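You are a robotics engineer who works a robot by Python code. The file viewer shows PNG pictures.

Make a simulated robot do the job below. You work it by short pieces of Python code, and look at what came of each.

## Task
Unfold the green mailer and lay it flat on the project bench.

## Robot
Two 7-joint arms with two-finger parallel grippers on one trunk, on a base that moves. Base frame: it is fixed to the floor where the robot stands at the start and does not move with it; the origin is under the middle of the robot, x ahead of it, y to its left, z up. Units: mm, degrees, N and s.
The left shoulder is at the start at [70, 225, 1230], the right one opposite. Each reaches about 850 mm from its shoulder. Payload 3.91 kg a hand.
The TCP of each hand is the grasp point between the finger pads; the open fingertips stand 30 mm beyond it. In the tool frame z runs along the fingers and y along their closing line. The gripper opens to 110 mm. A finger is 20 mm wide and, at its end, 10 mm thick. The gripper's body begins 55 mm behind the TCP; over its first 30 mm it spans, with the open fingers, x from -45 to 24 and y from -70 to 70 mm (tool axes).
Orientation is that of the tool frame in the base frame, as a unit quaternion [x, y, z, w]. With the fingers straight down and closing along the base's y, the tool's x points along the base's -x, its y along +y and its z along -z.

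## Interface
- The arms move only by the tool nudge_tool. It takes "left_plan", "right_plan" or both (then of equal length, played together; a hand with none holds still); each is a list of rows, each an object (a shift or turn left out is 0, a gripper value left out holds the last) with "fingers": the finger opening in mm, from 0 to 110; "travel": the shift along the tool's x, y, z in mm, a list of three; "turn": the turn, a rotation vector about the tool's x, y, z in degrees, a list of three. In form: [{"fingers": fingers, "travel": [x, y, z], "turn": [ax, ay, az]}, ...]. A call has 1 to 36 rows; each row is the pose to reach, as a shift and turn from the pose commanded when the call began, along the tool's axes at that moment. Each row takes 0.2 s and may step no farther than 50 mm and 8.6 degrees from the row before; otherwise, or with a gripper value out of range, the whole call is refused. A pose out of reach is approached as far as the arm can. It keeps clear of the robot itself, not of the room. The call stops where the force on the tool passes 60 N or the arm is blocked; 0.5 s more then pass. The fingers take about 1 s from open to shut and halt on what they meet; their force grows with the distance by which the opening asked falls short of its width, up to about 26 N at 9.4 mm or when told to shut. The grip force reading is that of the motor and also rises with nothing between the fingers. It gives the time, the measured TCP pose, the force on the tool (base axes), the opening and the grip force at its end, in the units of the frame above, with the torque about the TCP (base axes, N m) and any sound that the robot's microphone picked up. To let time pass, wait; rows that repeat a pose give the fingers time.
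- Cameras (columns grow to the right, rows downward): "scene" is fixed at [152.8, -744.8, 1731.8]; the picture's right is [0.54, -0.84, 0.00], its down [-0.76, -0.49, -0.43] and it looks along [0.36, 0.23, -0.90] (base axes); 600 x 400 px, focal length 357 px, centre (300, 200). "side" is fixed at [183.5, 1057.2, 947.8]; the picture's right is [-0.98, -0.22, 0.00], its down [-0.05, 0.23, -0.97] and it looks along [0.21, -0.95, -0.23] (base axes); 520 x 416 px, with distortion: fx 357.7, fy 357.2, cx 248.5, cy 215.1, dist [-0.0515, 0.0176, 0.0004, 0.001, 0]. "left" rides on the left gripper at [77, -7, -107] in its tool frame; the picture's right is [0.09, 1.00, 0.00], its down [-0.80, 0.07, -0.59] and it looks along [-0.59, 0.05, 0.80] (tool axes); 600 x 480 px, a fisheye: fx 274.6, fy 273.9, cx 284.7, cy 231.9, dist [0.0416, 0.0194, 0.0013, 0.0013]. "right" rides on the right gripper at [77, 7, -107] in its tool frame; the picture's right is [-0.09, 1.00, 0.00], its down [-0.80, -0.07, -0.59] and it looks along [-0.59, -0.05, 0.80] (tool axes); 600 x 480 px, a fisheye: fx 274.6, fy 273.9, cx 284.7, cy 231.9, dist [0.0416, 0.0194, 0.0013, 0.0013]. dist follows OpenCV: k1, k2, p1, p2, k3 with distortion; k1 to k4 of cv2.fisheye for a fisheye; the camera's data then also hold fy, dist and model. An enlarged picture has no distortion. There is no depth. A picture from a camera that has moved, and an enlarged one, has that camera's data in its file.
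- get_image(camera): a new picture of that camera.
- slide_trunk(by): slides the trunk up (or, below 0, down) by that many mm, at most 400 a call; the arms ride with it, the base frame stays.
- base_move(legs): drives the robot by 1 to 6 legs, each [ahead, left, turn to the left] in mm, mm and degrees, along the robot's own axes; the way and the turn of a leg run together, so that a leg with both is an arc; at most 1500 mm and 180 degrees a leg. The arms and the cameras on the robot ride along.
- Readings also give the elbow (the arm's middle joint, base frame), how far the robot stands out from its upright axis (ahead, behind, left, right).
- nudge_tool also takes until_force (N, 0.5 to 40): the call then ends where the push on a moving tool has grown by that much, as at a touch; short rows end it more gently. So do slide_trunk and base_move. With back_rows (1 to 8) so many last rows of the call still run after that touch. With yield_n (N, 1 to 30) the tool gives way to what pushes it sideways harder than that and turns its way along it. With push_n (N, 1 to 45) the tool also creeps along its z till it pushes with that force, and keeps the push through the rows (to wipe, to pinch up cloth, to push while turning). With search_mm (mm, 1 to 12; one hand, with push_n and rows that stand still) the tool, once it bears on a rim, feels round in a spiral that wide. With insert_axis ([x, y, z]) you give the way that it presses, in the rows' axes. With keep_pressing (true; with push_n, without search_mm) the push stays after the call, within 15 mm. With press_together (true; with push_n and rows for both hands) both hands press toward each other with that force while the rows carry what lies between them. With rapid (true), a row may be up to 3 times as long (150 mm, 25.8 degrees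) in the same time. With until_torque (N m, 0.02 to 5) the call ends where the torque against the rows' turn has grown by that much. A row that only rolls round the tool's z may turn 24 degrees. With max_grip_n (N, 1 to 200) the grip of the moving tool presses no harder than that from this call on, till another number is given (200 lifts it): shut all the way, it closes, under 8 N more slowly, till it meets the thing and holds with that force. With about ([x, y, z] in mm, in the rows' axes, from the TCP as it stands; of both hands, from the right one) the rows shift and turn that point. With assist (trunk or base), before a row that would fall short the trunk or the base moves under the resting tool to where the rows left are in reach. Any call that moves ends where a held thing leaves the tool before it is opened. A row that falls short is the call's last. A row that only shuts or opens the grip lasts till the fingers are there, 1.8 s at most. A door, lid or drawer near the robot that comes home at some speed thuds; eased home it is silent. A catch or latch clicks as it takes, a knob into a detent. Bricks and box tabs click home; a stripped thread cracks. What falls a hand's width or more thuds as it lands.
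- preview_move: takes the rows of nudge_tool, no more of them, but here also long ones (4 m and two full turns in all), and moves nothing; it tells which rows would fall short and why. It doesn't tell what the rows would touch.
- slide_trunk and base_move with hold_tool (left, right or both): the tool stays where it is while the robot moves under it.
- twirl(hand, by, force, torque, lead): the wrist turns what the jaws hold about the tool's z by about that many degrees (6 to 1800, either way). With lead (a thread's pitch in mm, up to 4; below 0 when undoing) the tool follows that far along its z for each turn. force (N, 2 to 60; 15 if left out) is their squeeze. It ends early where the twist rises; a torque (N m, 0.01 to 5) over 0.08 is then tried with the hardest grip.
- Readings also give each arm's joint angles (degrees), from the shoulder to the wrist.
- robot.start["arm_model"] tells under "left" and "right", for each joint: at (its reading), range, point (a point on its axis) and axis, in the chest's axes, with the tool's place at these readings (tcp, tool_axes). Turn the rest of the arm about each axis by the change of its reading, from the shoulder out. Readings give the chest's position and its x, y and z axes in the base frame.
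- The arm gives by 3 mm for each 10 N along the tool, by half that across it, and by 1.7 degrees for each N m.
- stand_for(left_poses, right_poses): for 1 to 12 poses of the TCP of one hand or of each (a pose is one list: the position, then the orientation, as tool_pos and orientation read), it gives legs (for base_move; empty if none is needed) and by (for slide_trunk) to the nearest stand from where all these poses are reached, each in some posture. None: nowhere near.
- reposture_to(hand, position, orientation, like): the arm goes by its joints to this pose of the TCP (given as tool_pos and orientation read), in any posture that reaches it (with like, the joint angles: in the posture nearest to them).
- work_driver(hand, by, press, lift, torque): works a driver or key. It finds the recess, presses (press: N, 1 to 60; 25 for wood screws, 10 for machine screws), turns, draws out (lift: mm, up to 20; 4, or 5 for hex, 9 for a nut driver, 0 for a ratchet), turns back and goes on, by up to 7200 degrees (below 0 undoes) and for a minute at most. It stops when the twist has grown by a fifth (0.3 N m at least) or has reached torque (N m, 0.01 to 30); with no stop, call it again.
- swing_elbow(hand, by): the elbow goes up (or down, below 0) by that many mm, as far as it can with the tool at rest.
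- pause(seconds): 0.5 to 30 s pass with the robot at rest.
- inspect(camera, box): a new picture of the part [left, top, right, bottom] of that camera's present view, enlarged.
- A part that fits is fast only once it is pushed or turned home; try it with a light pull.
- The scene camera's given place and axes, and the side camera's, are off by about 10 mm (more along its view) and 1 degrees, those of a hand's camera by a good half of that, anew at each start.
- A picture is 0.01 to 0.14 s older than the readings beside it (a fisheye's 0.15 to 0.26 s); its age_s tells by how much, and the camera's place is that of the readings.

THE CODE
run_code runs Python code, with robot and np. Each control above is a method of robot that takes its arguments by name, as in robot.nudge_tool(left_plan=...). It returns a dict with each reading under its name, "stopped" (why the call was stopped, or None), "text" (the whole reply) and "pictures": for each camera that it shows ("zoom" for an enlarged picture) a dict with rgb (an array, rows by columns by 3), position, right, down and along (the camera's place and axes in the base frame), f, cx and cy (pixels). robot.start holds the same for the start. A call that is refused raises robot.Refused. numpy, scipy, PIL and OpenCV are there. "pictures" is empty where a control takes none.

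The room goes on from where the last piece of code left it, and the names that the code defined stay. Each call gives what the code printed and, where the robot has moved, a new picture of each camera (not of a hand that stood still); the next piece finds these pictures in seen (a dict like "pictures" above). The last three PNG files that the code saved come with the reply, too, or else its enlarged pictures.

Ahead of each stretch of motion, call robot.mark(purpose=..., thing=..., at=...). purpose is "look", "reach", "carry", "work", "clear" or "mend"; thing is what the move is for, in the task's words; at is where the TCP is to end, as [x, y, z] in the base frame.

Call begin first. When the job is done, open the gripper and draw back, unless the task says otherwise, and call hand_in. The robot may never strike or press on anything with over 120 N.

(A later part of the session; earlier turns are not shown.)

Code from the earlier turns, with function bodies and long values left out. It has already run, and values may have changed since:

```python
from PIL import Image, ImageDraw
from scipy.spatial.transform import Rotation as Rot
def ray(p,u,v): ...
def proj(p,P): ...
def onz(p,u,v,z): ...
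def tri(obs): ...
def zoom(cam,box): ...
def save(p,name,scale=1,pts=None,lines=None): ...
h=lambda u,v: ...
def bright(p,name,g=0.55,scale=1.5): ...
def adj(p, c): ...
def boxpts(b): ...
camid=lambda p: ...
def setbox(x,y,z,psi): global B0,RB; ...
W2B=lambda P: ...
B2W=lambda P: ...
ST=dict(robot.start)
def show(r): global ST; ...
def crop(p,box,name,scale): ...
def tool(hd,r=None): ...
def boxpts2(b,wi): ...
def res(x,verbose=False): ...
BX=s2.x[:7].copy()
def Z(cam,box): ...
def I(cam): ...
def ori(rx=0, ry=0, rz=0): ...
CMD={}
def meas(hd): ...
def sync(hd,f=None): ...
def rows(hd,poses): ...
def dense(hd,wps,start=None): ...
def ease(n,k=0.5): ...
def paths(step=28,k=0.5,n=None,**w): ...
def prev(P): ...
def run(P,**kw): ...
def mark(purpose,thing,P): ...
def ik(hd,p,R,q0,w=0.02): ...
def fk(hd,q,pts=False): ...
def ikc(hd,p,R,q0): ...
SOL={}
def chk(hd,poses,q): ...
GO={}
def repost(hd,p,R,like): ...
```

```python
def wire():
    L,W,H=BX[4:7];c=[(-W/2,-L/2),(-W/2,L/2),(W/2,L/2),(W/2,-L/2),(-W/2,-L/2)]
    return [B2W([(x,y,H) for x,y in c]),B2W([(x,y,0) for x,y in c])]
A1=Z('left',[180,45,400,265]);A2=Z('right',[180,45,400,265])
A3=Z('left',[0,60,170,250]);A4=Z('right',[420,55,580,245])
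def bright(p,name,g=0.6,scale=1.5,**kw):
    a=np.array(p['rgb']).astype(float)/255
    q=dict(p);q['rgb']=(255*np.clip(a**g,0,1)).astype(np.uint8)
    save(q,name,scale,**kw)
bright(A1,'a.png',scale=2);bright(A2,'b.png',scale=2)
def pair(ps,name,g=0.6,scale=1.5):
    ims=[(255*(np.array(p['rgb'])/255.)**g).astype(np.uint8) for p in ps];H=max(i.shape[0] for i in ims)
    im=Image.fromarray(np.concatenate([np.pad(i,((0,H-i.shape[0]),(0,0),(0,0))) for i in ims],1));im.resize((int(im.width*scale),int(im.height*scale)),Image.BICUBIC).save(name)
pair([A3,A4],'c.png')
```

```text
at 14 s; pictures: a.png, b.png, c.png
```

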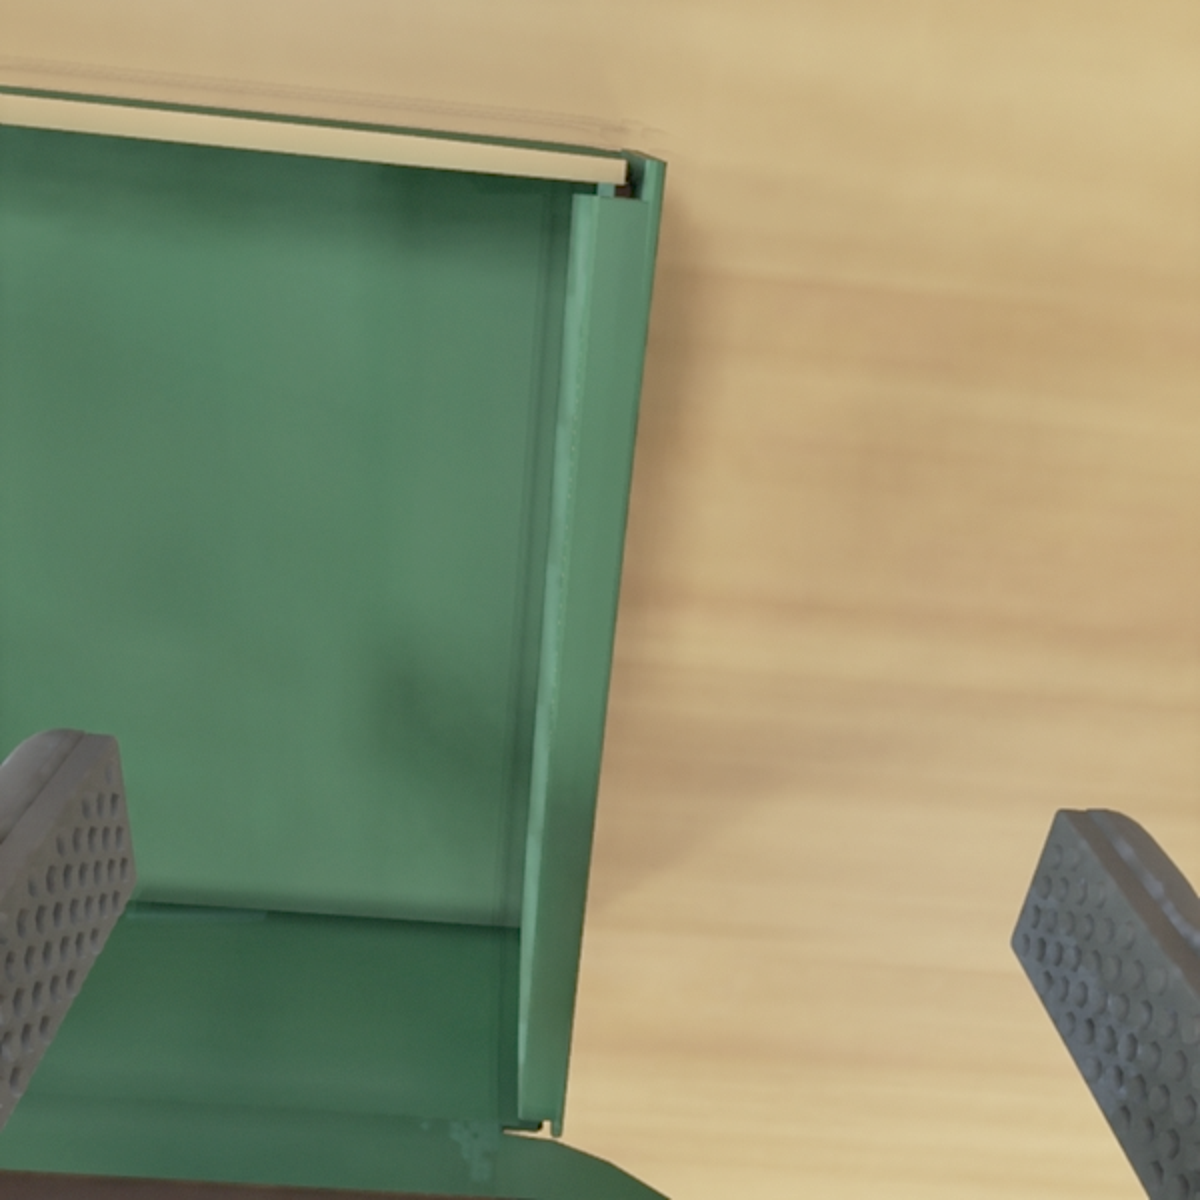

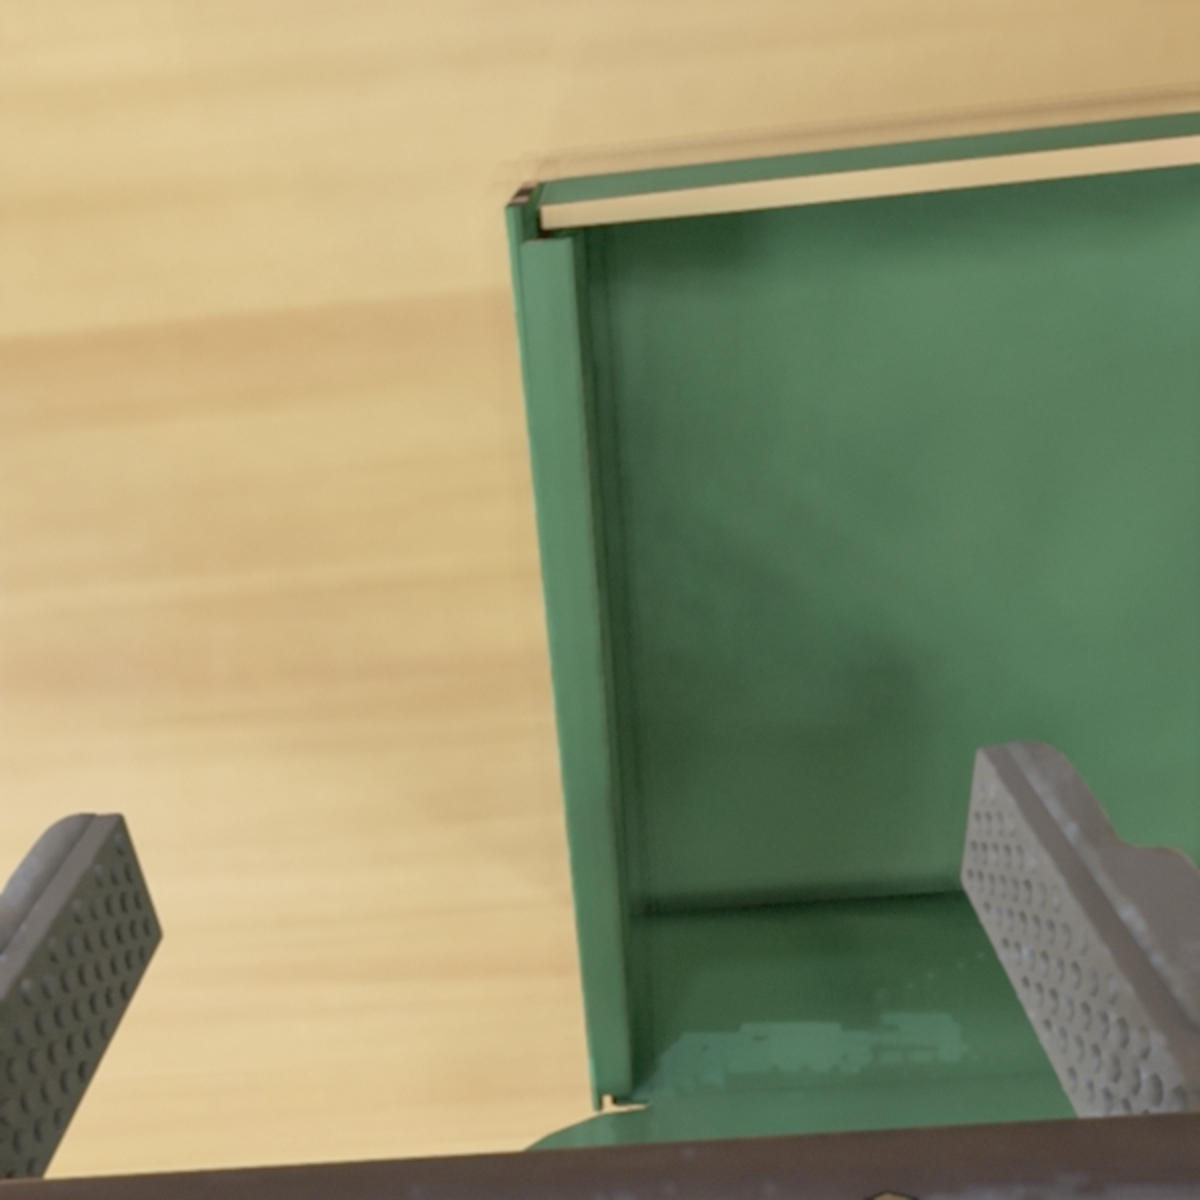

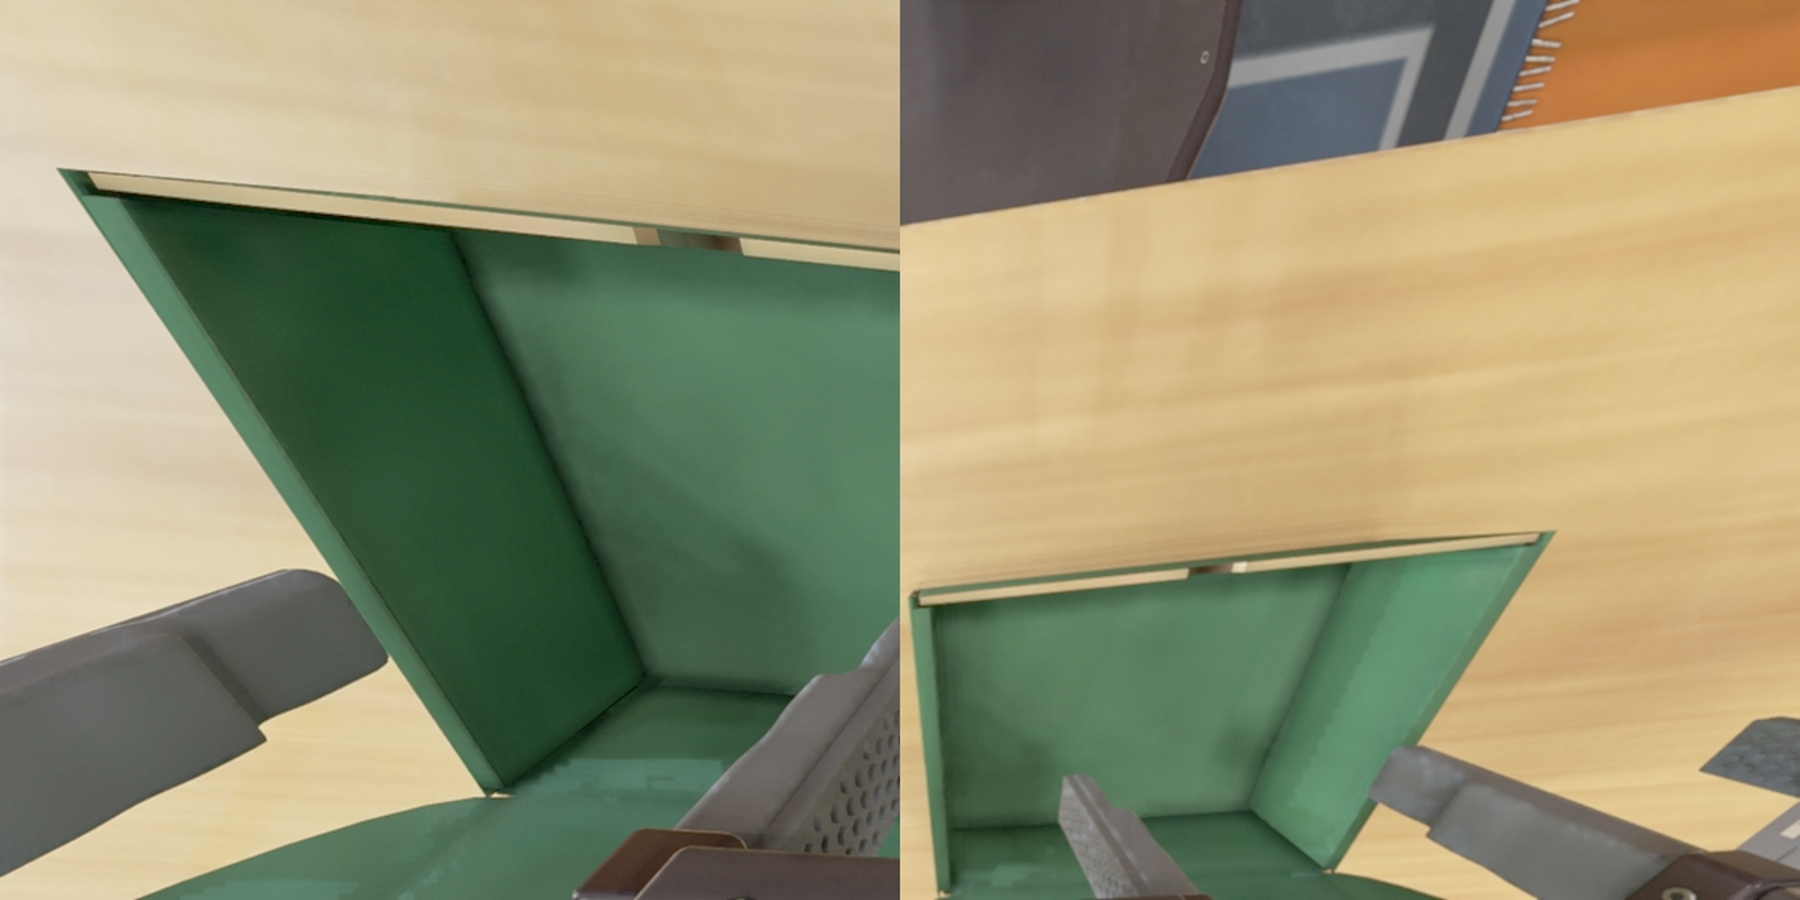

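```python
g=lambda u,v,s=1.5:((u+.5)/s-.5,(v+.5)/s-.5)
def T(n,*o):
    X,e=tri(o);print(n,W2B(X),e);return W2B(X)
T('L outer front',(A1,*h(666,162)),(A4,*g(656,531)))
T('L frontwall top in',(A1,*h(626,184)),(A4,*g(633,543)))
T('L outer back',(A1,*h(561,1136)),(A4,*g(435,872)))
T('R outer front',(A2,*h(506,207)),(A3,*g(57,168)))
T('R frontwall top in',(A2,*h(541,230)),(A3,*g(98,189)))
T('R outer back',(A2,*h(594,1109)),(A3,*g(485,797)))
T('R strip inner front',(A2,*h(571,238)),(A3,*g(122,199)))
for n,p,pts in(('L',A1,[(666,162),(648,200),(598,196),(575,194),(620,600),(545,600),(561,1136),(518,1118)]),('R',A2,[(506,207),(521,242),(571,238),(545,600),(600,600),(594,1109),(632,1092)])):
    print(n,[W2B(onz(p,*h(*x),B0[2]+76)) for x in pts])
```

```text
L outer front [-82.9 124.7  80.1] [0.2, 0.2]
L frontwall top in [-80.  120.   79.1] [0.0, 0.0]
L outer back [ 78.7 124.2  79.1] [0.3, 0.3]
R outer front [ -83.5 -120.7   80.7] [0.4, 0.4]
R frontwall top in [ -80.5 -116.3   79.9] [0.3, 0.3]
R outer back [  78.1 -121.    79.6] [0.9, 0.9]
R strip inner front [ -79.3 -112.3   80.3] [0.3, 0.3]
L [array([-82.7, 124.9,  76. ]), array([-78.5, 123.1,  76. ]), array([-78.4, 116.7,  76. ]), array([-78.4, 113.7,  76. ]), array([-27.6, 124.9,  76. ]), array([-26.7, 113.5,  76. ]), array([ 81.7, 124.4,  76. ]), array([ 77.6, 115.3,  76. ])]
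R [array([ -83.7, -121. ,   76. ]), array([ -79.4, -119.3,   76. ]), array([ -79.3, -112.3,   76. ]), array([ -29.8, -120.9,   76. ]), array([ -29. , -111.9,   76. ]), array([  79.9, -121.2,   76. ]), array([  75.8, -112.7,   76. ])]
at 14 s; pictures: none, as the robot has not moved
```

```python
old={hd:(B2W(CMD[hd][0]),RB@CMD[hd][1],CMD[hd][2]) for hd in CMD}
n0=B2W([-2.3,1.8,3]);setbox(*n0,BX[3]-0.1)
CMD={hd:(W2B(o[0]),RB.T@o[1],o[2]) for hd,o in old.items()};print(B0,CMD)
SG={'left':1,'right':-1}
P=paths(n=7,**{hd:[(np.array([0,118.2*sg,90]),ori(),45),(np.array([0,118.2*sg,69.5]),ori(),26)] for hd,sg in SG.items()})
prev(P)
mark('reach','rims of the side walls',P);r=run(P)
```

```text
[ 581.2 -385.4  856.5] {'left': (array([-12.9, 118.2, 132. ]), array([[-1., -0.,  0.],
       [-0.,  1.,  0.],
       [ 0.,  0., -1.]]), 110), 'right': (array([ -12.5, -121.8,  132. ]), array([[-1., -0.,  0.],
       [-0.,  1.,  0.],
       [ 0.,  0., -1.]]), 110)}
every row is in reach
t 16.7 stopped: None
left tcp [  1.  116.2  98.6] tip [  1.  116.1  68.6] F [0.3 1.1 0.6] M [0.02, 0.02, 0.03] open 25.8 0.0 
    q [109.9, 20.3, -123.6, 84.1, -65.2, 21.0, 152.9] elb [-204.8  309.3  457.4]
right tcp [   0.1 -117.6  101.3] tip [  -0.1 -117.6   71.3] F [-0.1 -0.9  0.2] M [0.0, 0.0, -0.01] open 25.6 0.1 
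    q [109.2, 19.1, -122.4, 83.3, -66.3, 20.8, 153.4] elb [-195.2 -312.5  458.8]
["left joints allow a turn about the tool's z of: [340.0, -30.0]", "right joints allow a turn about the tool's z of: [20.0, -340.0]"]
at 17 s; pictures: scene, right, left, side
```

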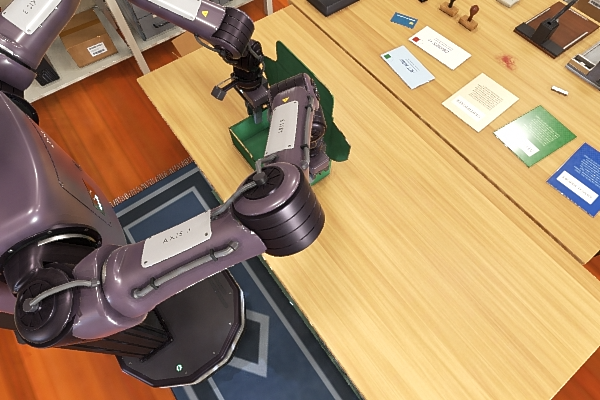

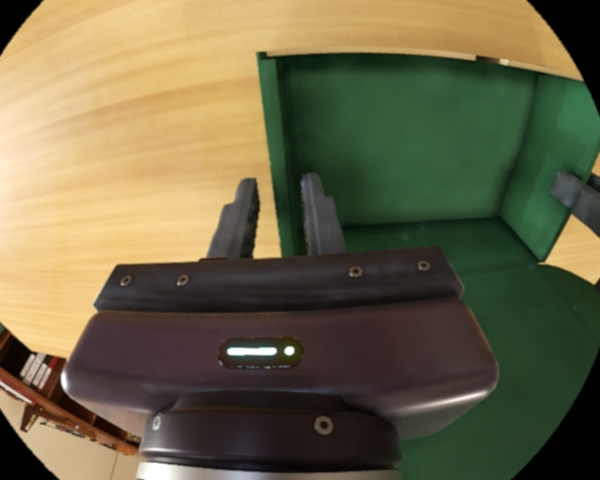

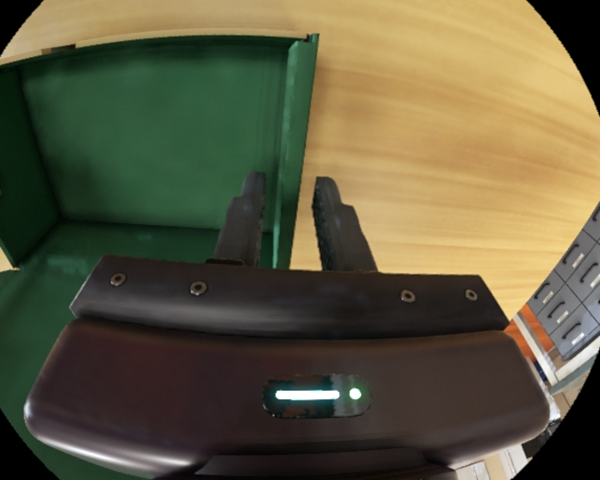

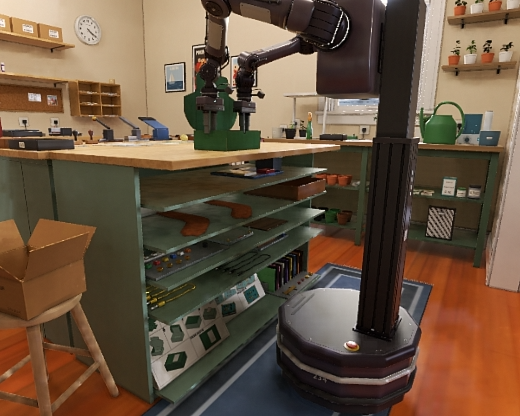

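```python
A1=Z('left',[230,130,370,270]);A2=Z('right',[215,130,355,270])
A3=Z('left',[0,140,70,280]);A4=Z('right',[520,130,600,270])
pair([A1,A2],'a.png')
def ov(p,lines,g=0.6,scale=1.5,pts=None):
    bright(p,'_t.bmp',g,scale,lines=[B2W(l) for l in lines],pts=None if pts is None else B2W(pts));return np.array(Image.open('_t.bmp'))
def cat(ims,name):
    H=max(i.shape[0] for i in ims);Image.fromarray(np.concatenate([np.pad(i,((0,H-i.shape[0]),(0,0),(0,0))) for i in ims],1)).save(name)
rim=[[(-77,y,77),(77,y,77)] for y in(113.6,122.8,-113.6,-122.8)]
cat([ov(A1,rim),ov(A2,rim)],'b.png');cat([ov(A3,rim),ov(A4,rim)],'c.png')
for hd in SG: print(meas(hd))
```

```text
(array([  1. , 116.1,  68.6]), array([[-1., -0.,  0.],
       [-0.,  1., -0.],
       [-0., -0., -1.]]))
(array([  -0.1, -117.6,   71.3]), array([[-1., -0., -0.],
       [-0.,  1., -0.],
       [ 0., -0., -1.]]))
at 17 s; pictures: a.png, b.png, c.png
```

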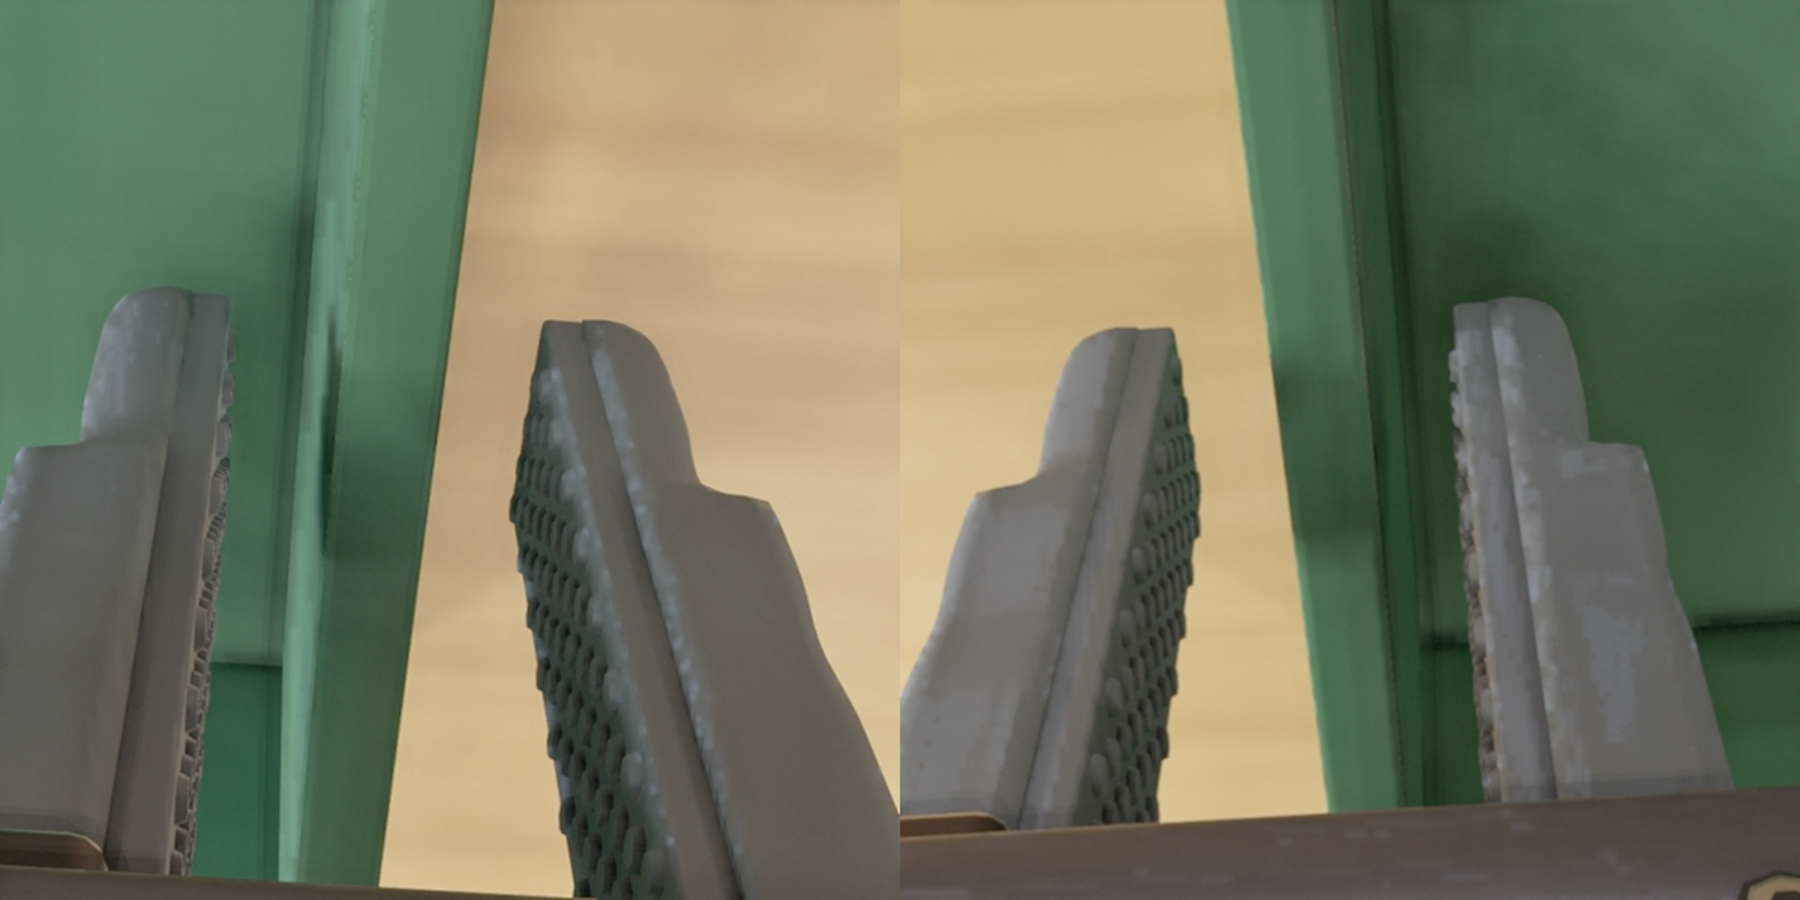

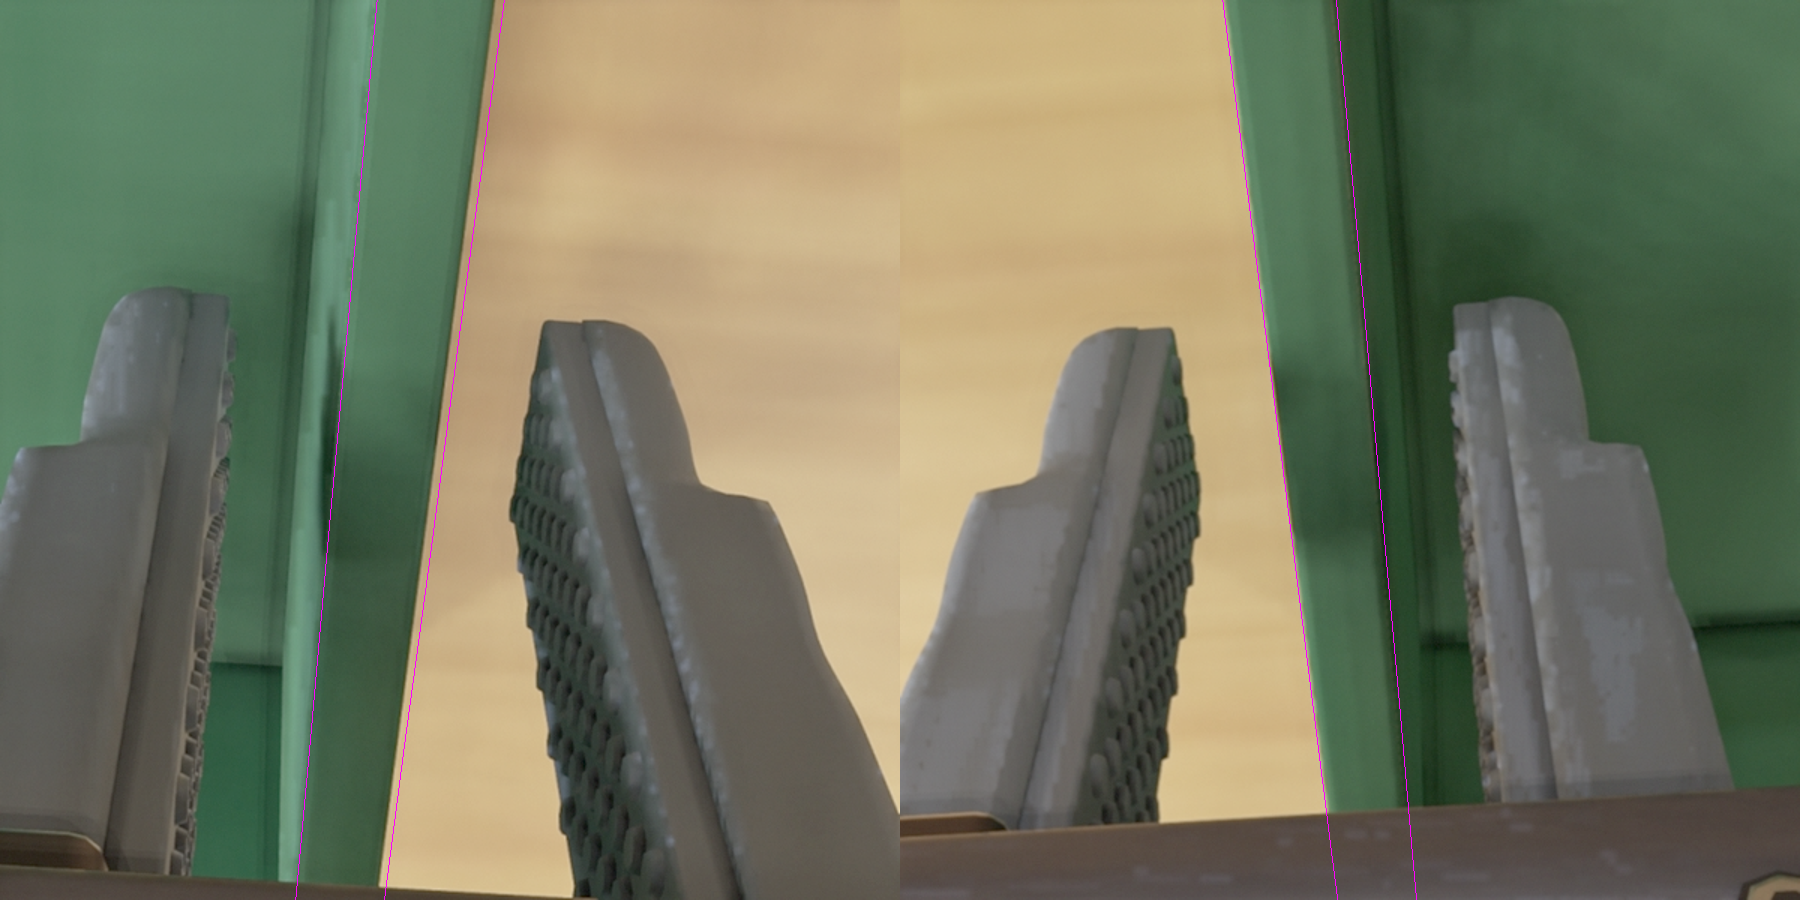

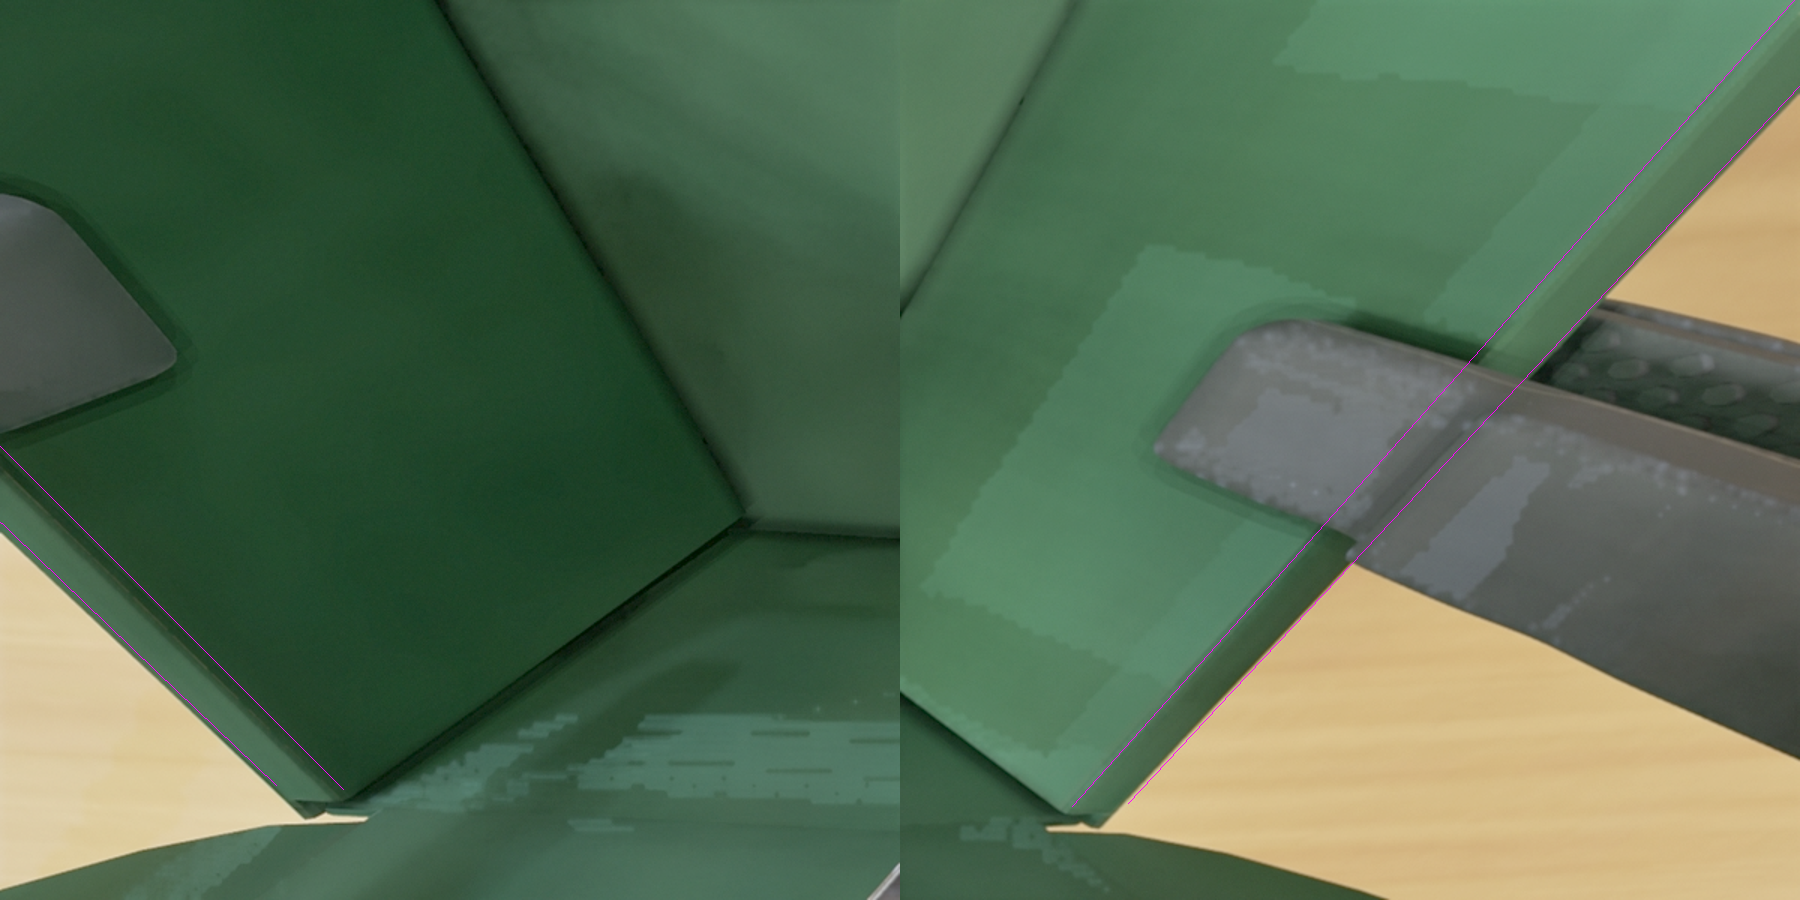

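```python
for hd in SG: sync(hd,26)
YC={'left':117.2,'right':117.3}
P={hd:[(np.array([0,YC[hd]*sg,69.]),ori(),14),(np.array([0,YC[hd]*sg,69.]),ori(),0)] for hd,sg in SG.items()}
mark('work','side walls of the green mailer',P);r=run(P,max_grip_n=20)
def rollpose(hd,th,ds=0,dz=0,l=6.5):
    t=np.radians(th);sg=SG[hd]
    dphi=np.arcsin(min(0.9,(l*(1-np.cos(t))+1.5*np.sin(t))/6.2))
    g=6.2*np.cos(dphi)+1.5*np.cos(t)+l*np.sin(t)+1.5
    s=YC[hd]+4.6-np.cos(t)*g/2+ds;z=69+np.sin(t)*g/2+dz
    return np.array([0,s*sg,z]),ori(-sg*th),0
if not r['stopped']:
    P={hd:[rollpose(hd,th) for th in(2,5,9,13,17,21,24,25)] for hd in SG}
    r=run(P)
    A1=Z('left',[150,20,390,260]);A2=Z('right',[200,20,440,260]);pair([A1,A2],'a.png')
```

```text
t 18.6 stopped: None
left tcp [ -1.3 117.9  99.3] tip [ -1.3 117.9  69.3] F [ 0.7 -2.5  1.5] M [0.01, 0.0, 0.11] open 8.8 18.5 
    q [109.9, 20.5, -123.5, 84.5, -65.3, 20.7, 153.0] elb [-205.6  311.5  460.8]
right tcp [   0.4 -118.    97. ] tip [   0.5 -118.    67. ] F [-0.5  0.8  0.6] M [-0.01, -0.05, 0.08] open 9.0 18.9 
    q [108.9, 19.5, -122.2, 83.8, -65.8, 19.8, 153.6] elb [-196.7 -312.3  456.1]
["left joints allow a turn about the tool's z of: [340.0, -30.0]", "right joints allow a turn about the tool's z of: [20.0, -340.0]"]
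t 20.5 stopped: None
left tcp [ -1.5 129.6  99. ] tip [ -1.5 117.   71.8] F [-0.4 -4.8  0.8] M [0.18, -0.13, 0.08] open 12.1 25.4 
    q [101.8, 40.6, -114.2, 89.1, -53.6, 24.6, 143.8] elb [-242.3  402.2  413.2]
right tcp [  -0.8 -129.2   96.5] tip [  -0.7 -116.7   69.3] F [0.1 6.1 0.2] M [-0.26, 0.07, -0.07] open 12.8 26.0 
    q [101.3, 39.3, -114.0, 89.1, -52.9, 23.8, 145.1] elb [-234.8 -409.4  412.9]
["left joints allow a turn about the tool's z of: [330.0, -30.0]", "right joints allow a turn about the tool's z of: [30.0, -330.0]"]
at 21 s; pictures: scene, right, left, side, a.png
```

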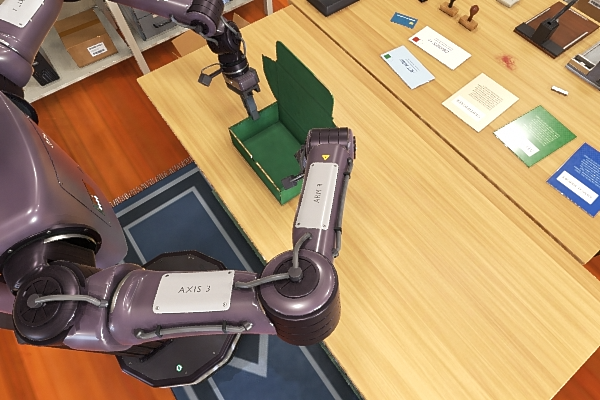

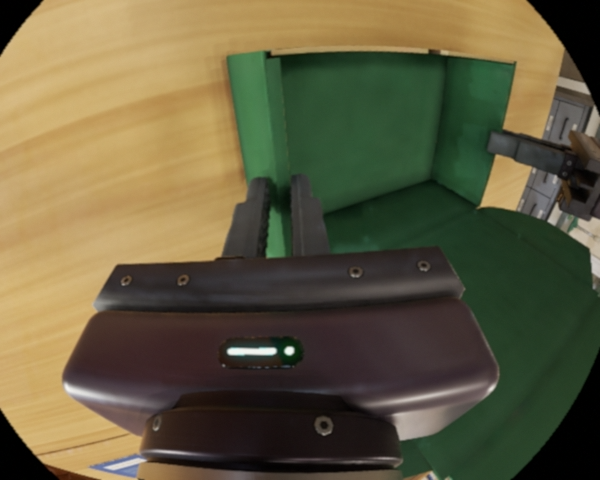

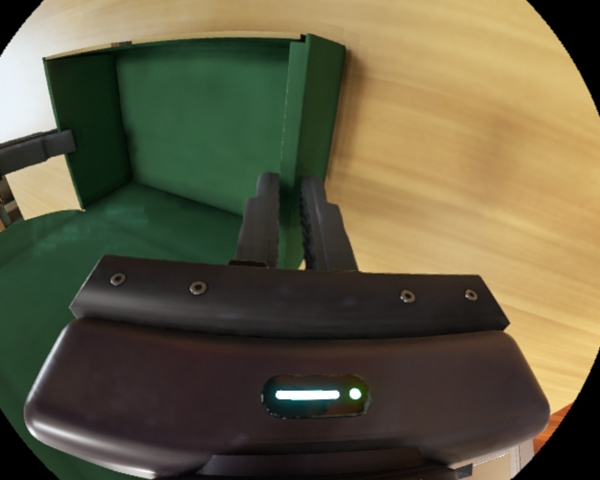

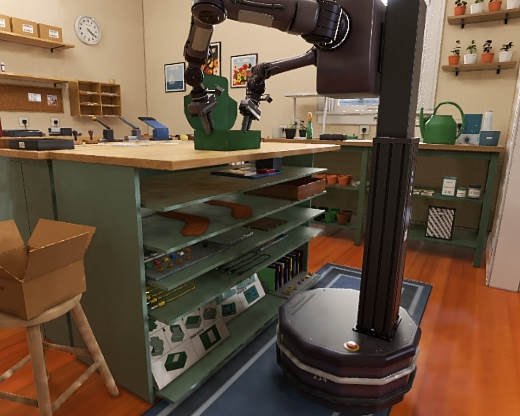

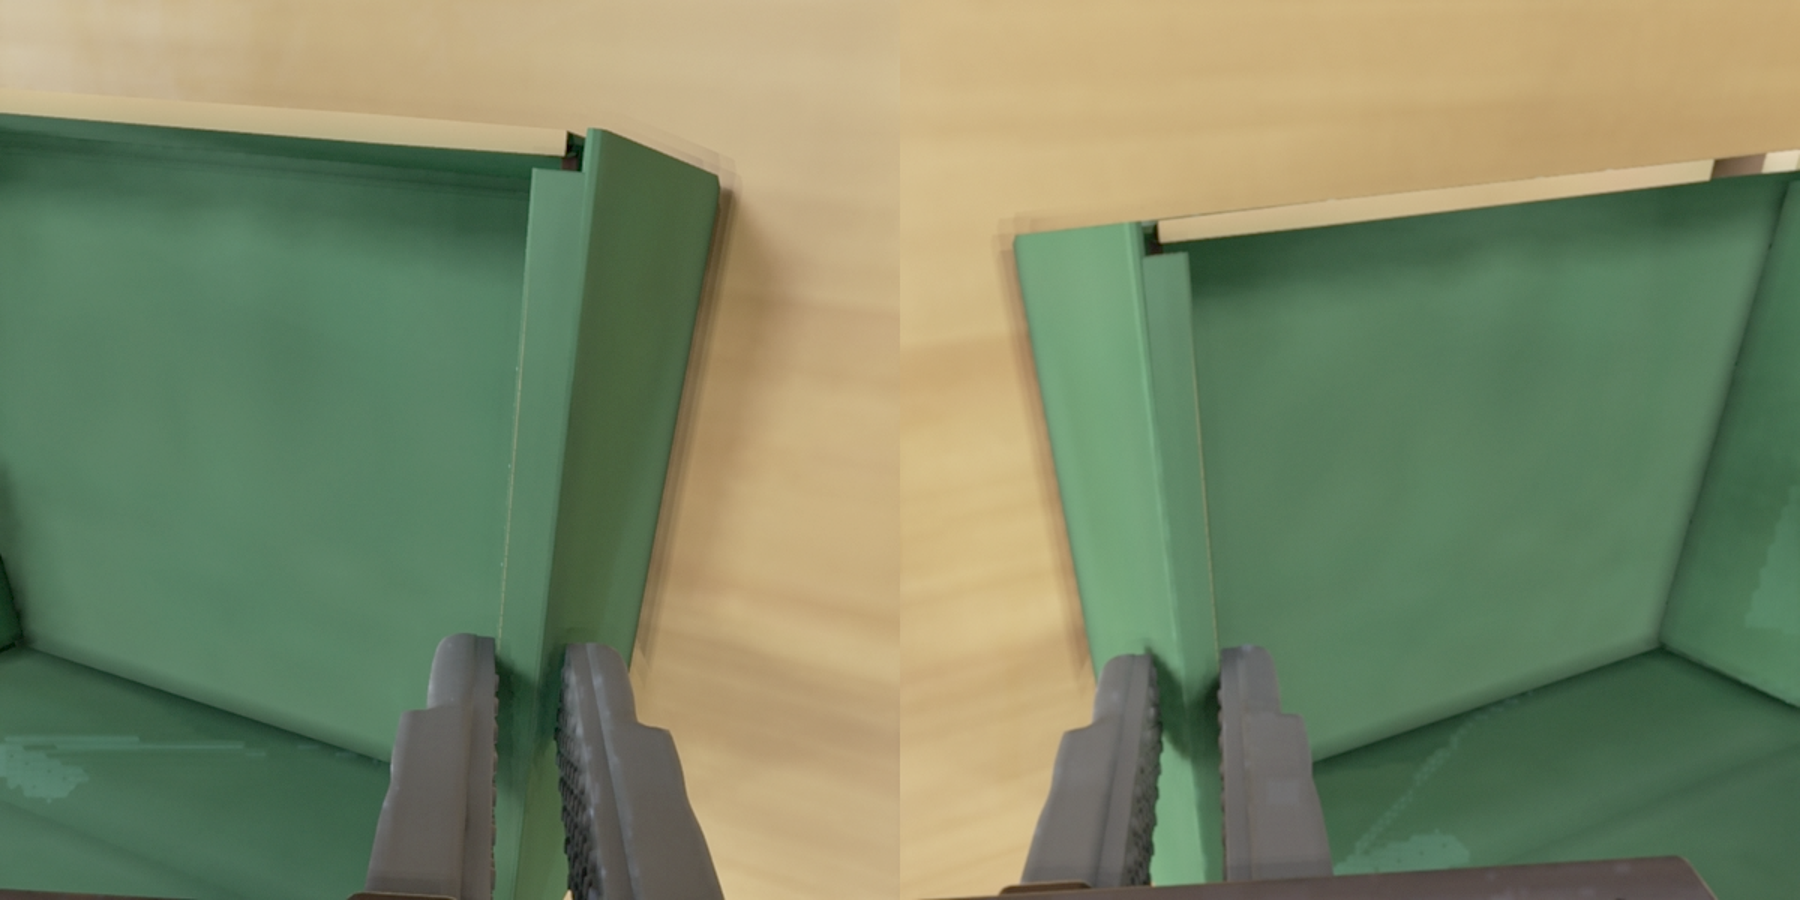

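```python
A3=Z('left',[35,40,145,215]);A4=Z('right',[420,45,530,215])
pair([A3,A4],'a.png')
A5=Z('left',[270,22,350,82]);A6=Z('right',[222,35,302,95]);pair([A5,A6],'b.png')
A7=Z('side',[185,105,275,165]);bright(A7,'c.png',0.7,2)
```

```text
at 21 s; pictures: a.png, b.png, c.png
```

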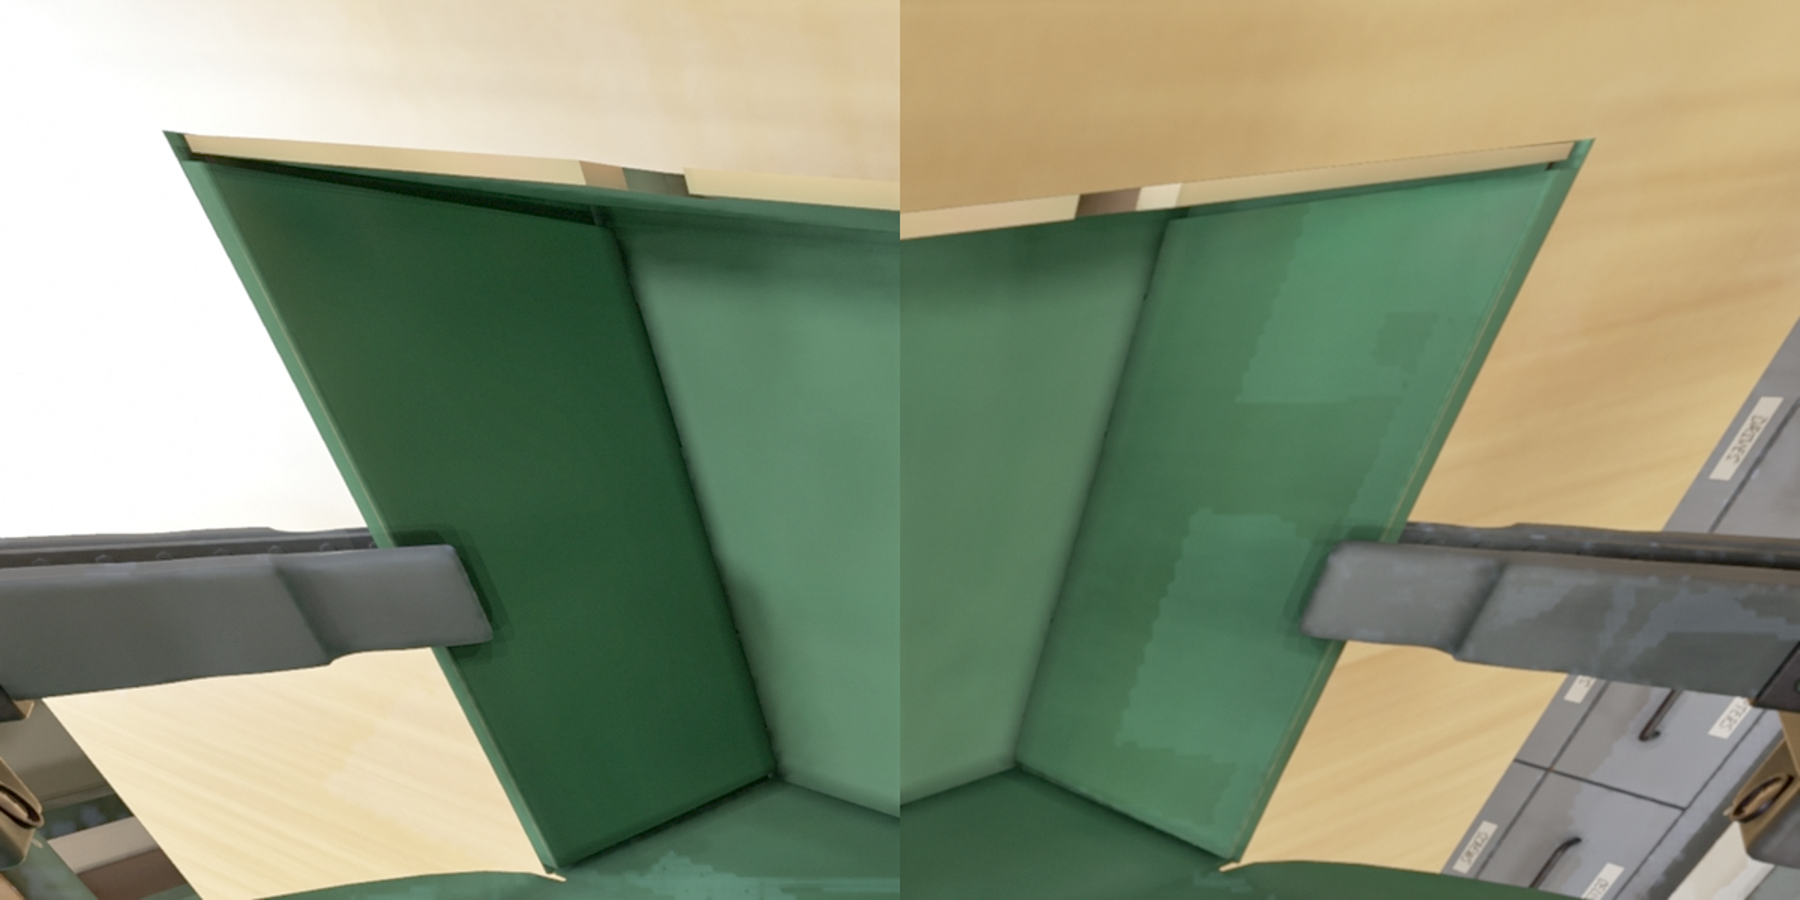

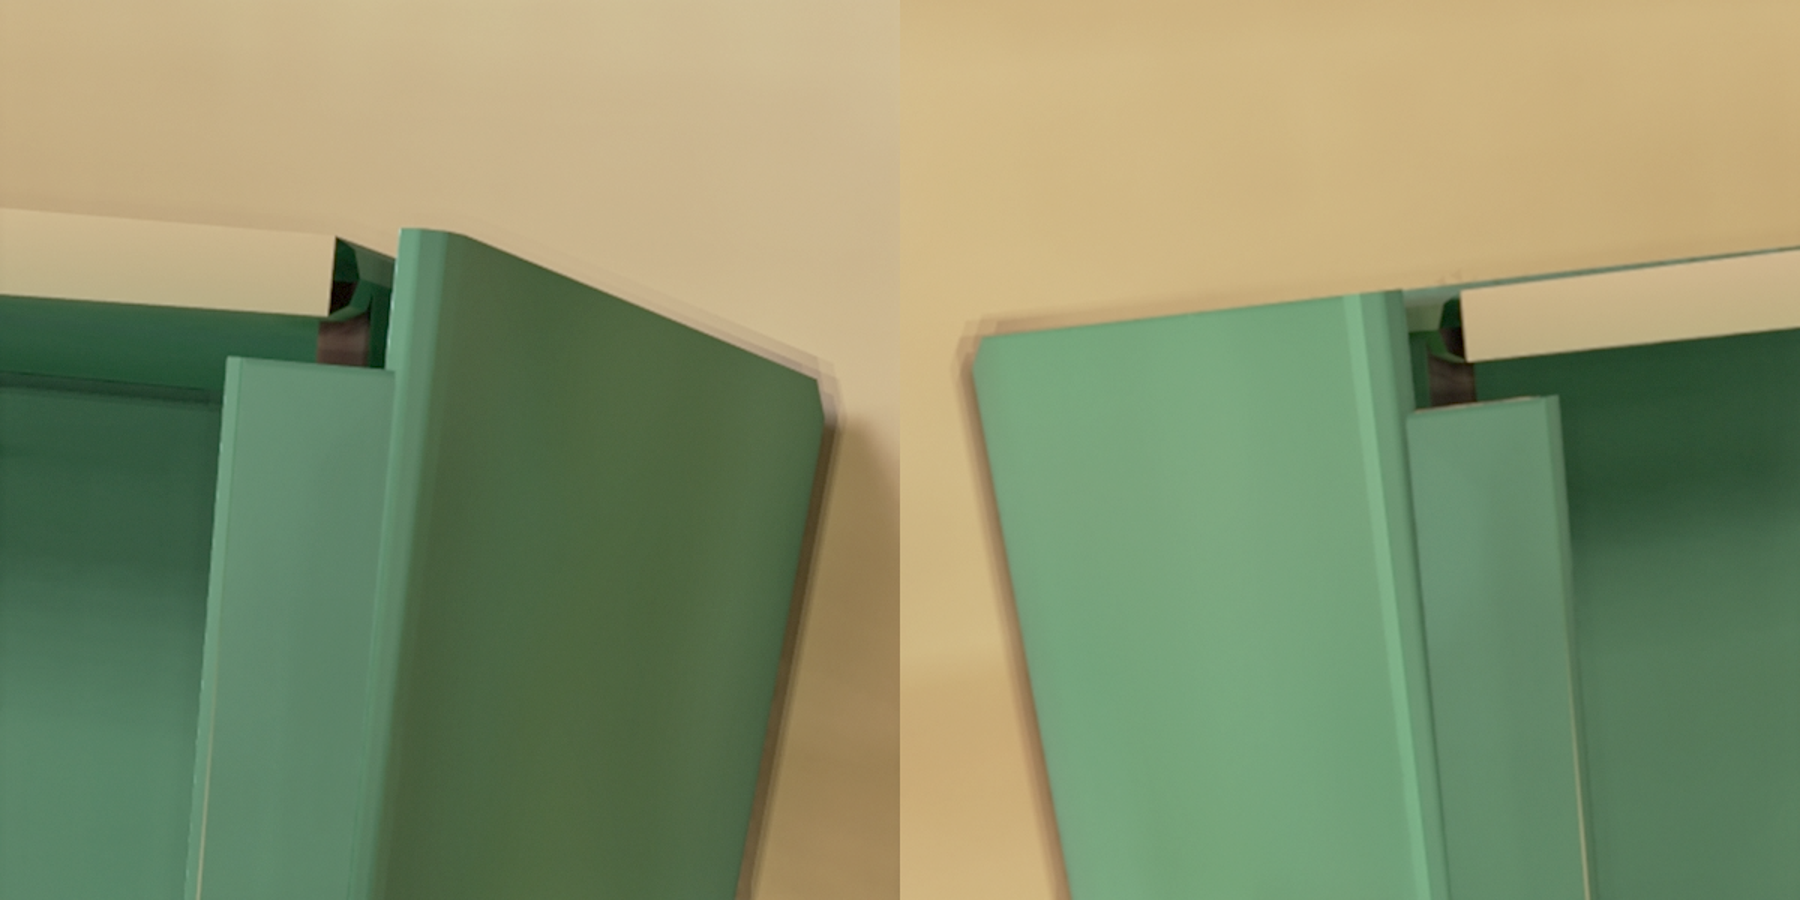

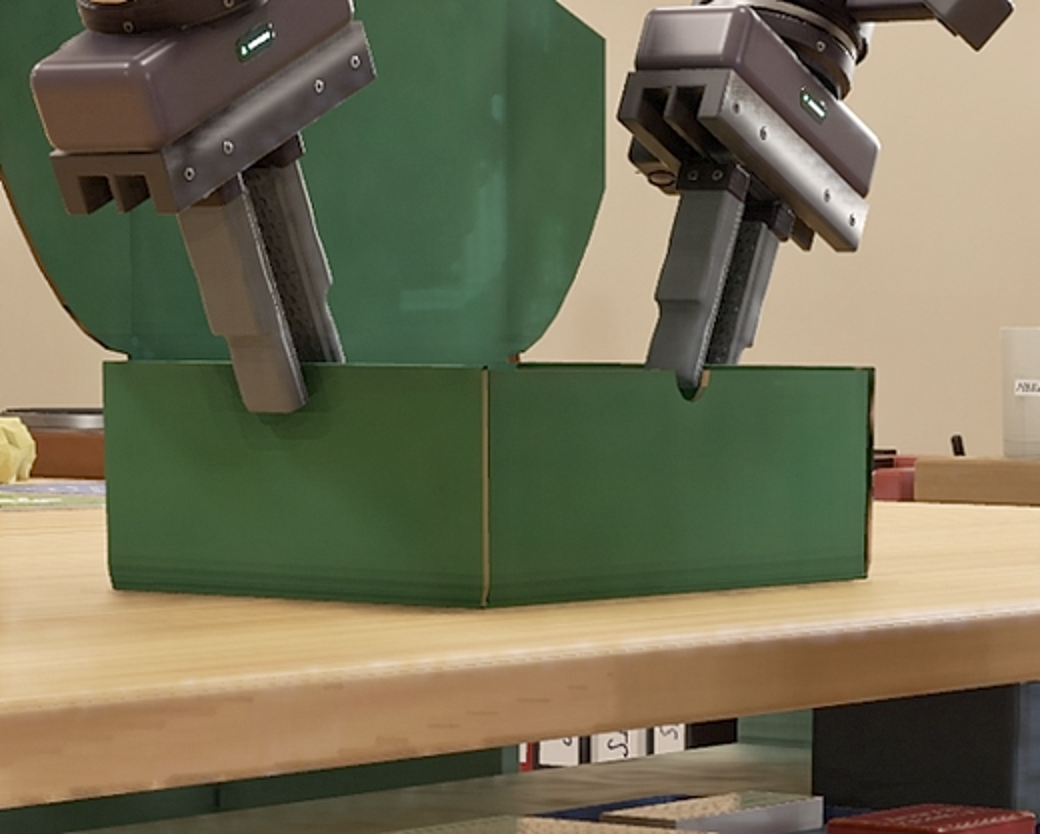

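```python
B1=Z('left',[38,50,62,85]);B2=Z('right',[495,55,520,85])
pair([B1,B2],'a.png')
for p in(B1,B2,A5,A6):print(W2B(p['position']),p['f'],p['cx'],p['cy'])
B3=Z('side',[143,308,213,378]);bright(B3,'b.png',0.55,2)
B4=Z('left',[65,195,100,225]);B5=Z('right',[460,195,495,225]);pair([B4,B5],'c.png')
```

```text
[-70.8 164.3 195.1] 2091.9 2897.9 2130.6
[ -77.6 -166.9  206. ] 2238.2 -2254.2 2163.8
[-70.8 164.3 195.1] 1687.1 108.4 1597.8
[ -77.6 -166.9  206. ] 1728.4 471.6 1507.9
at 21 s; pictures: a.png, b.png, c.png
```

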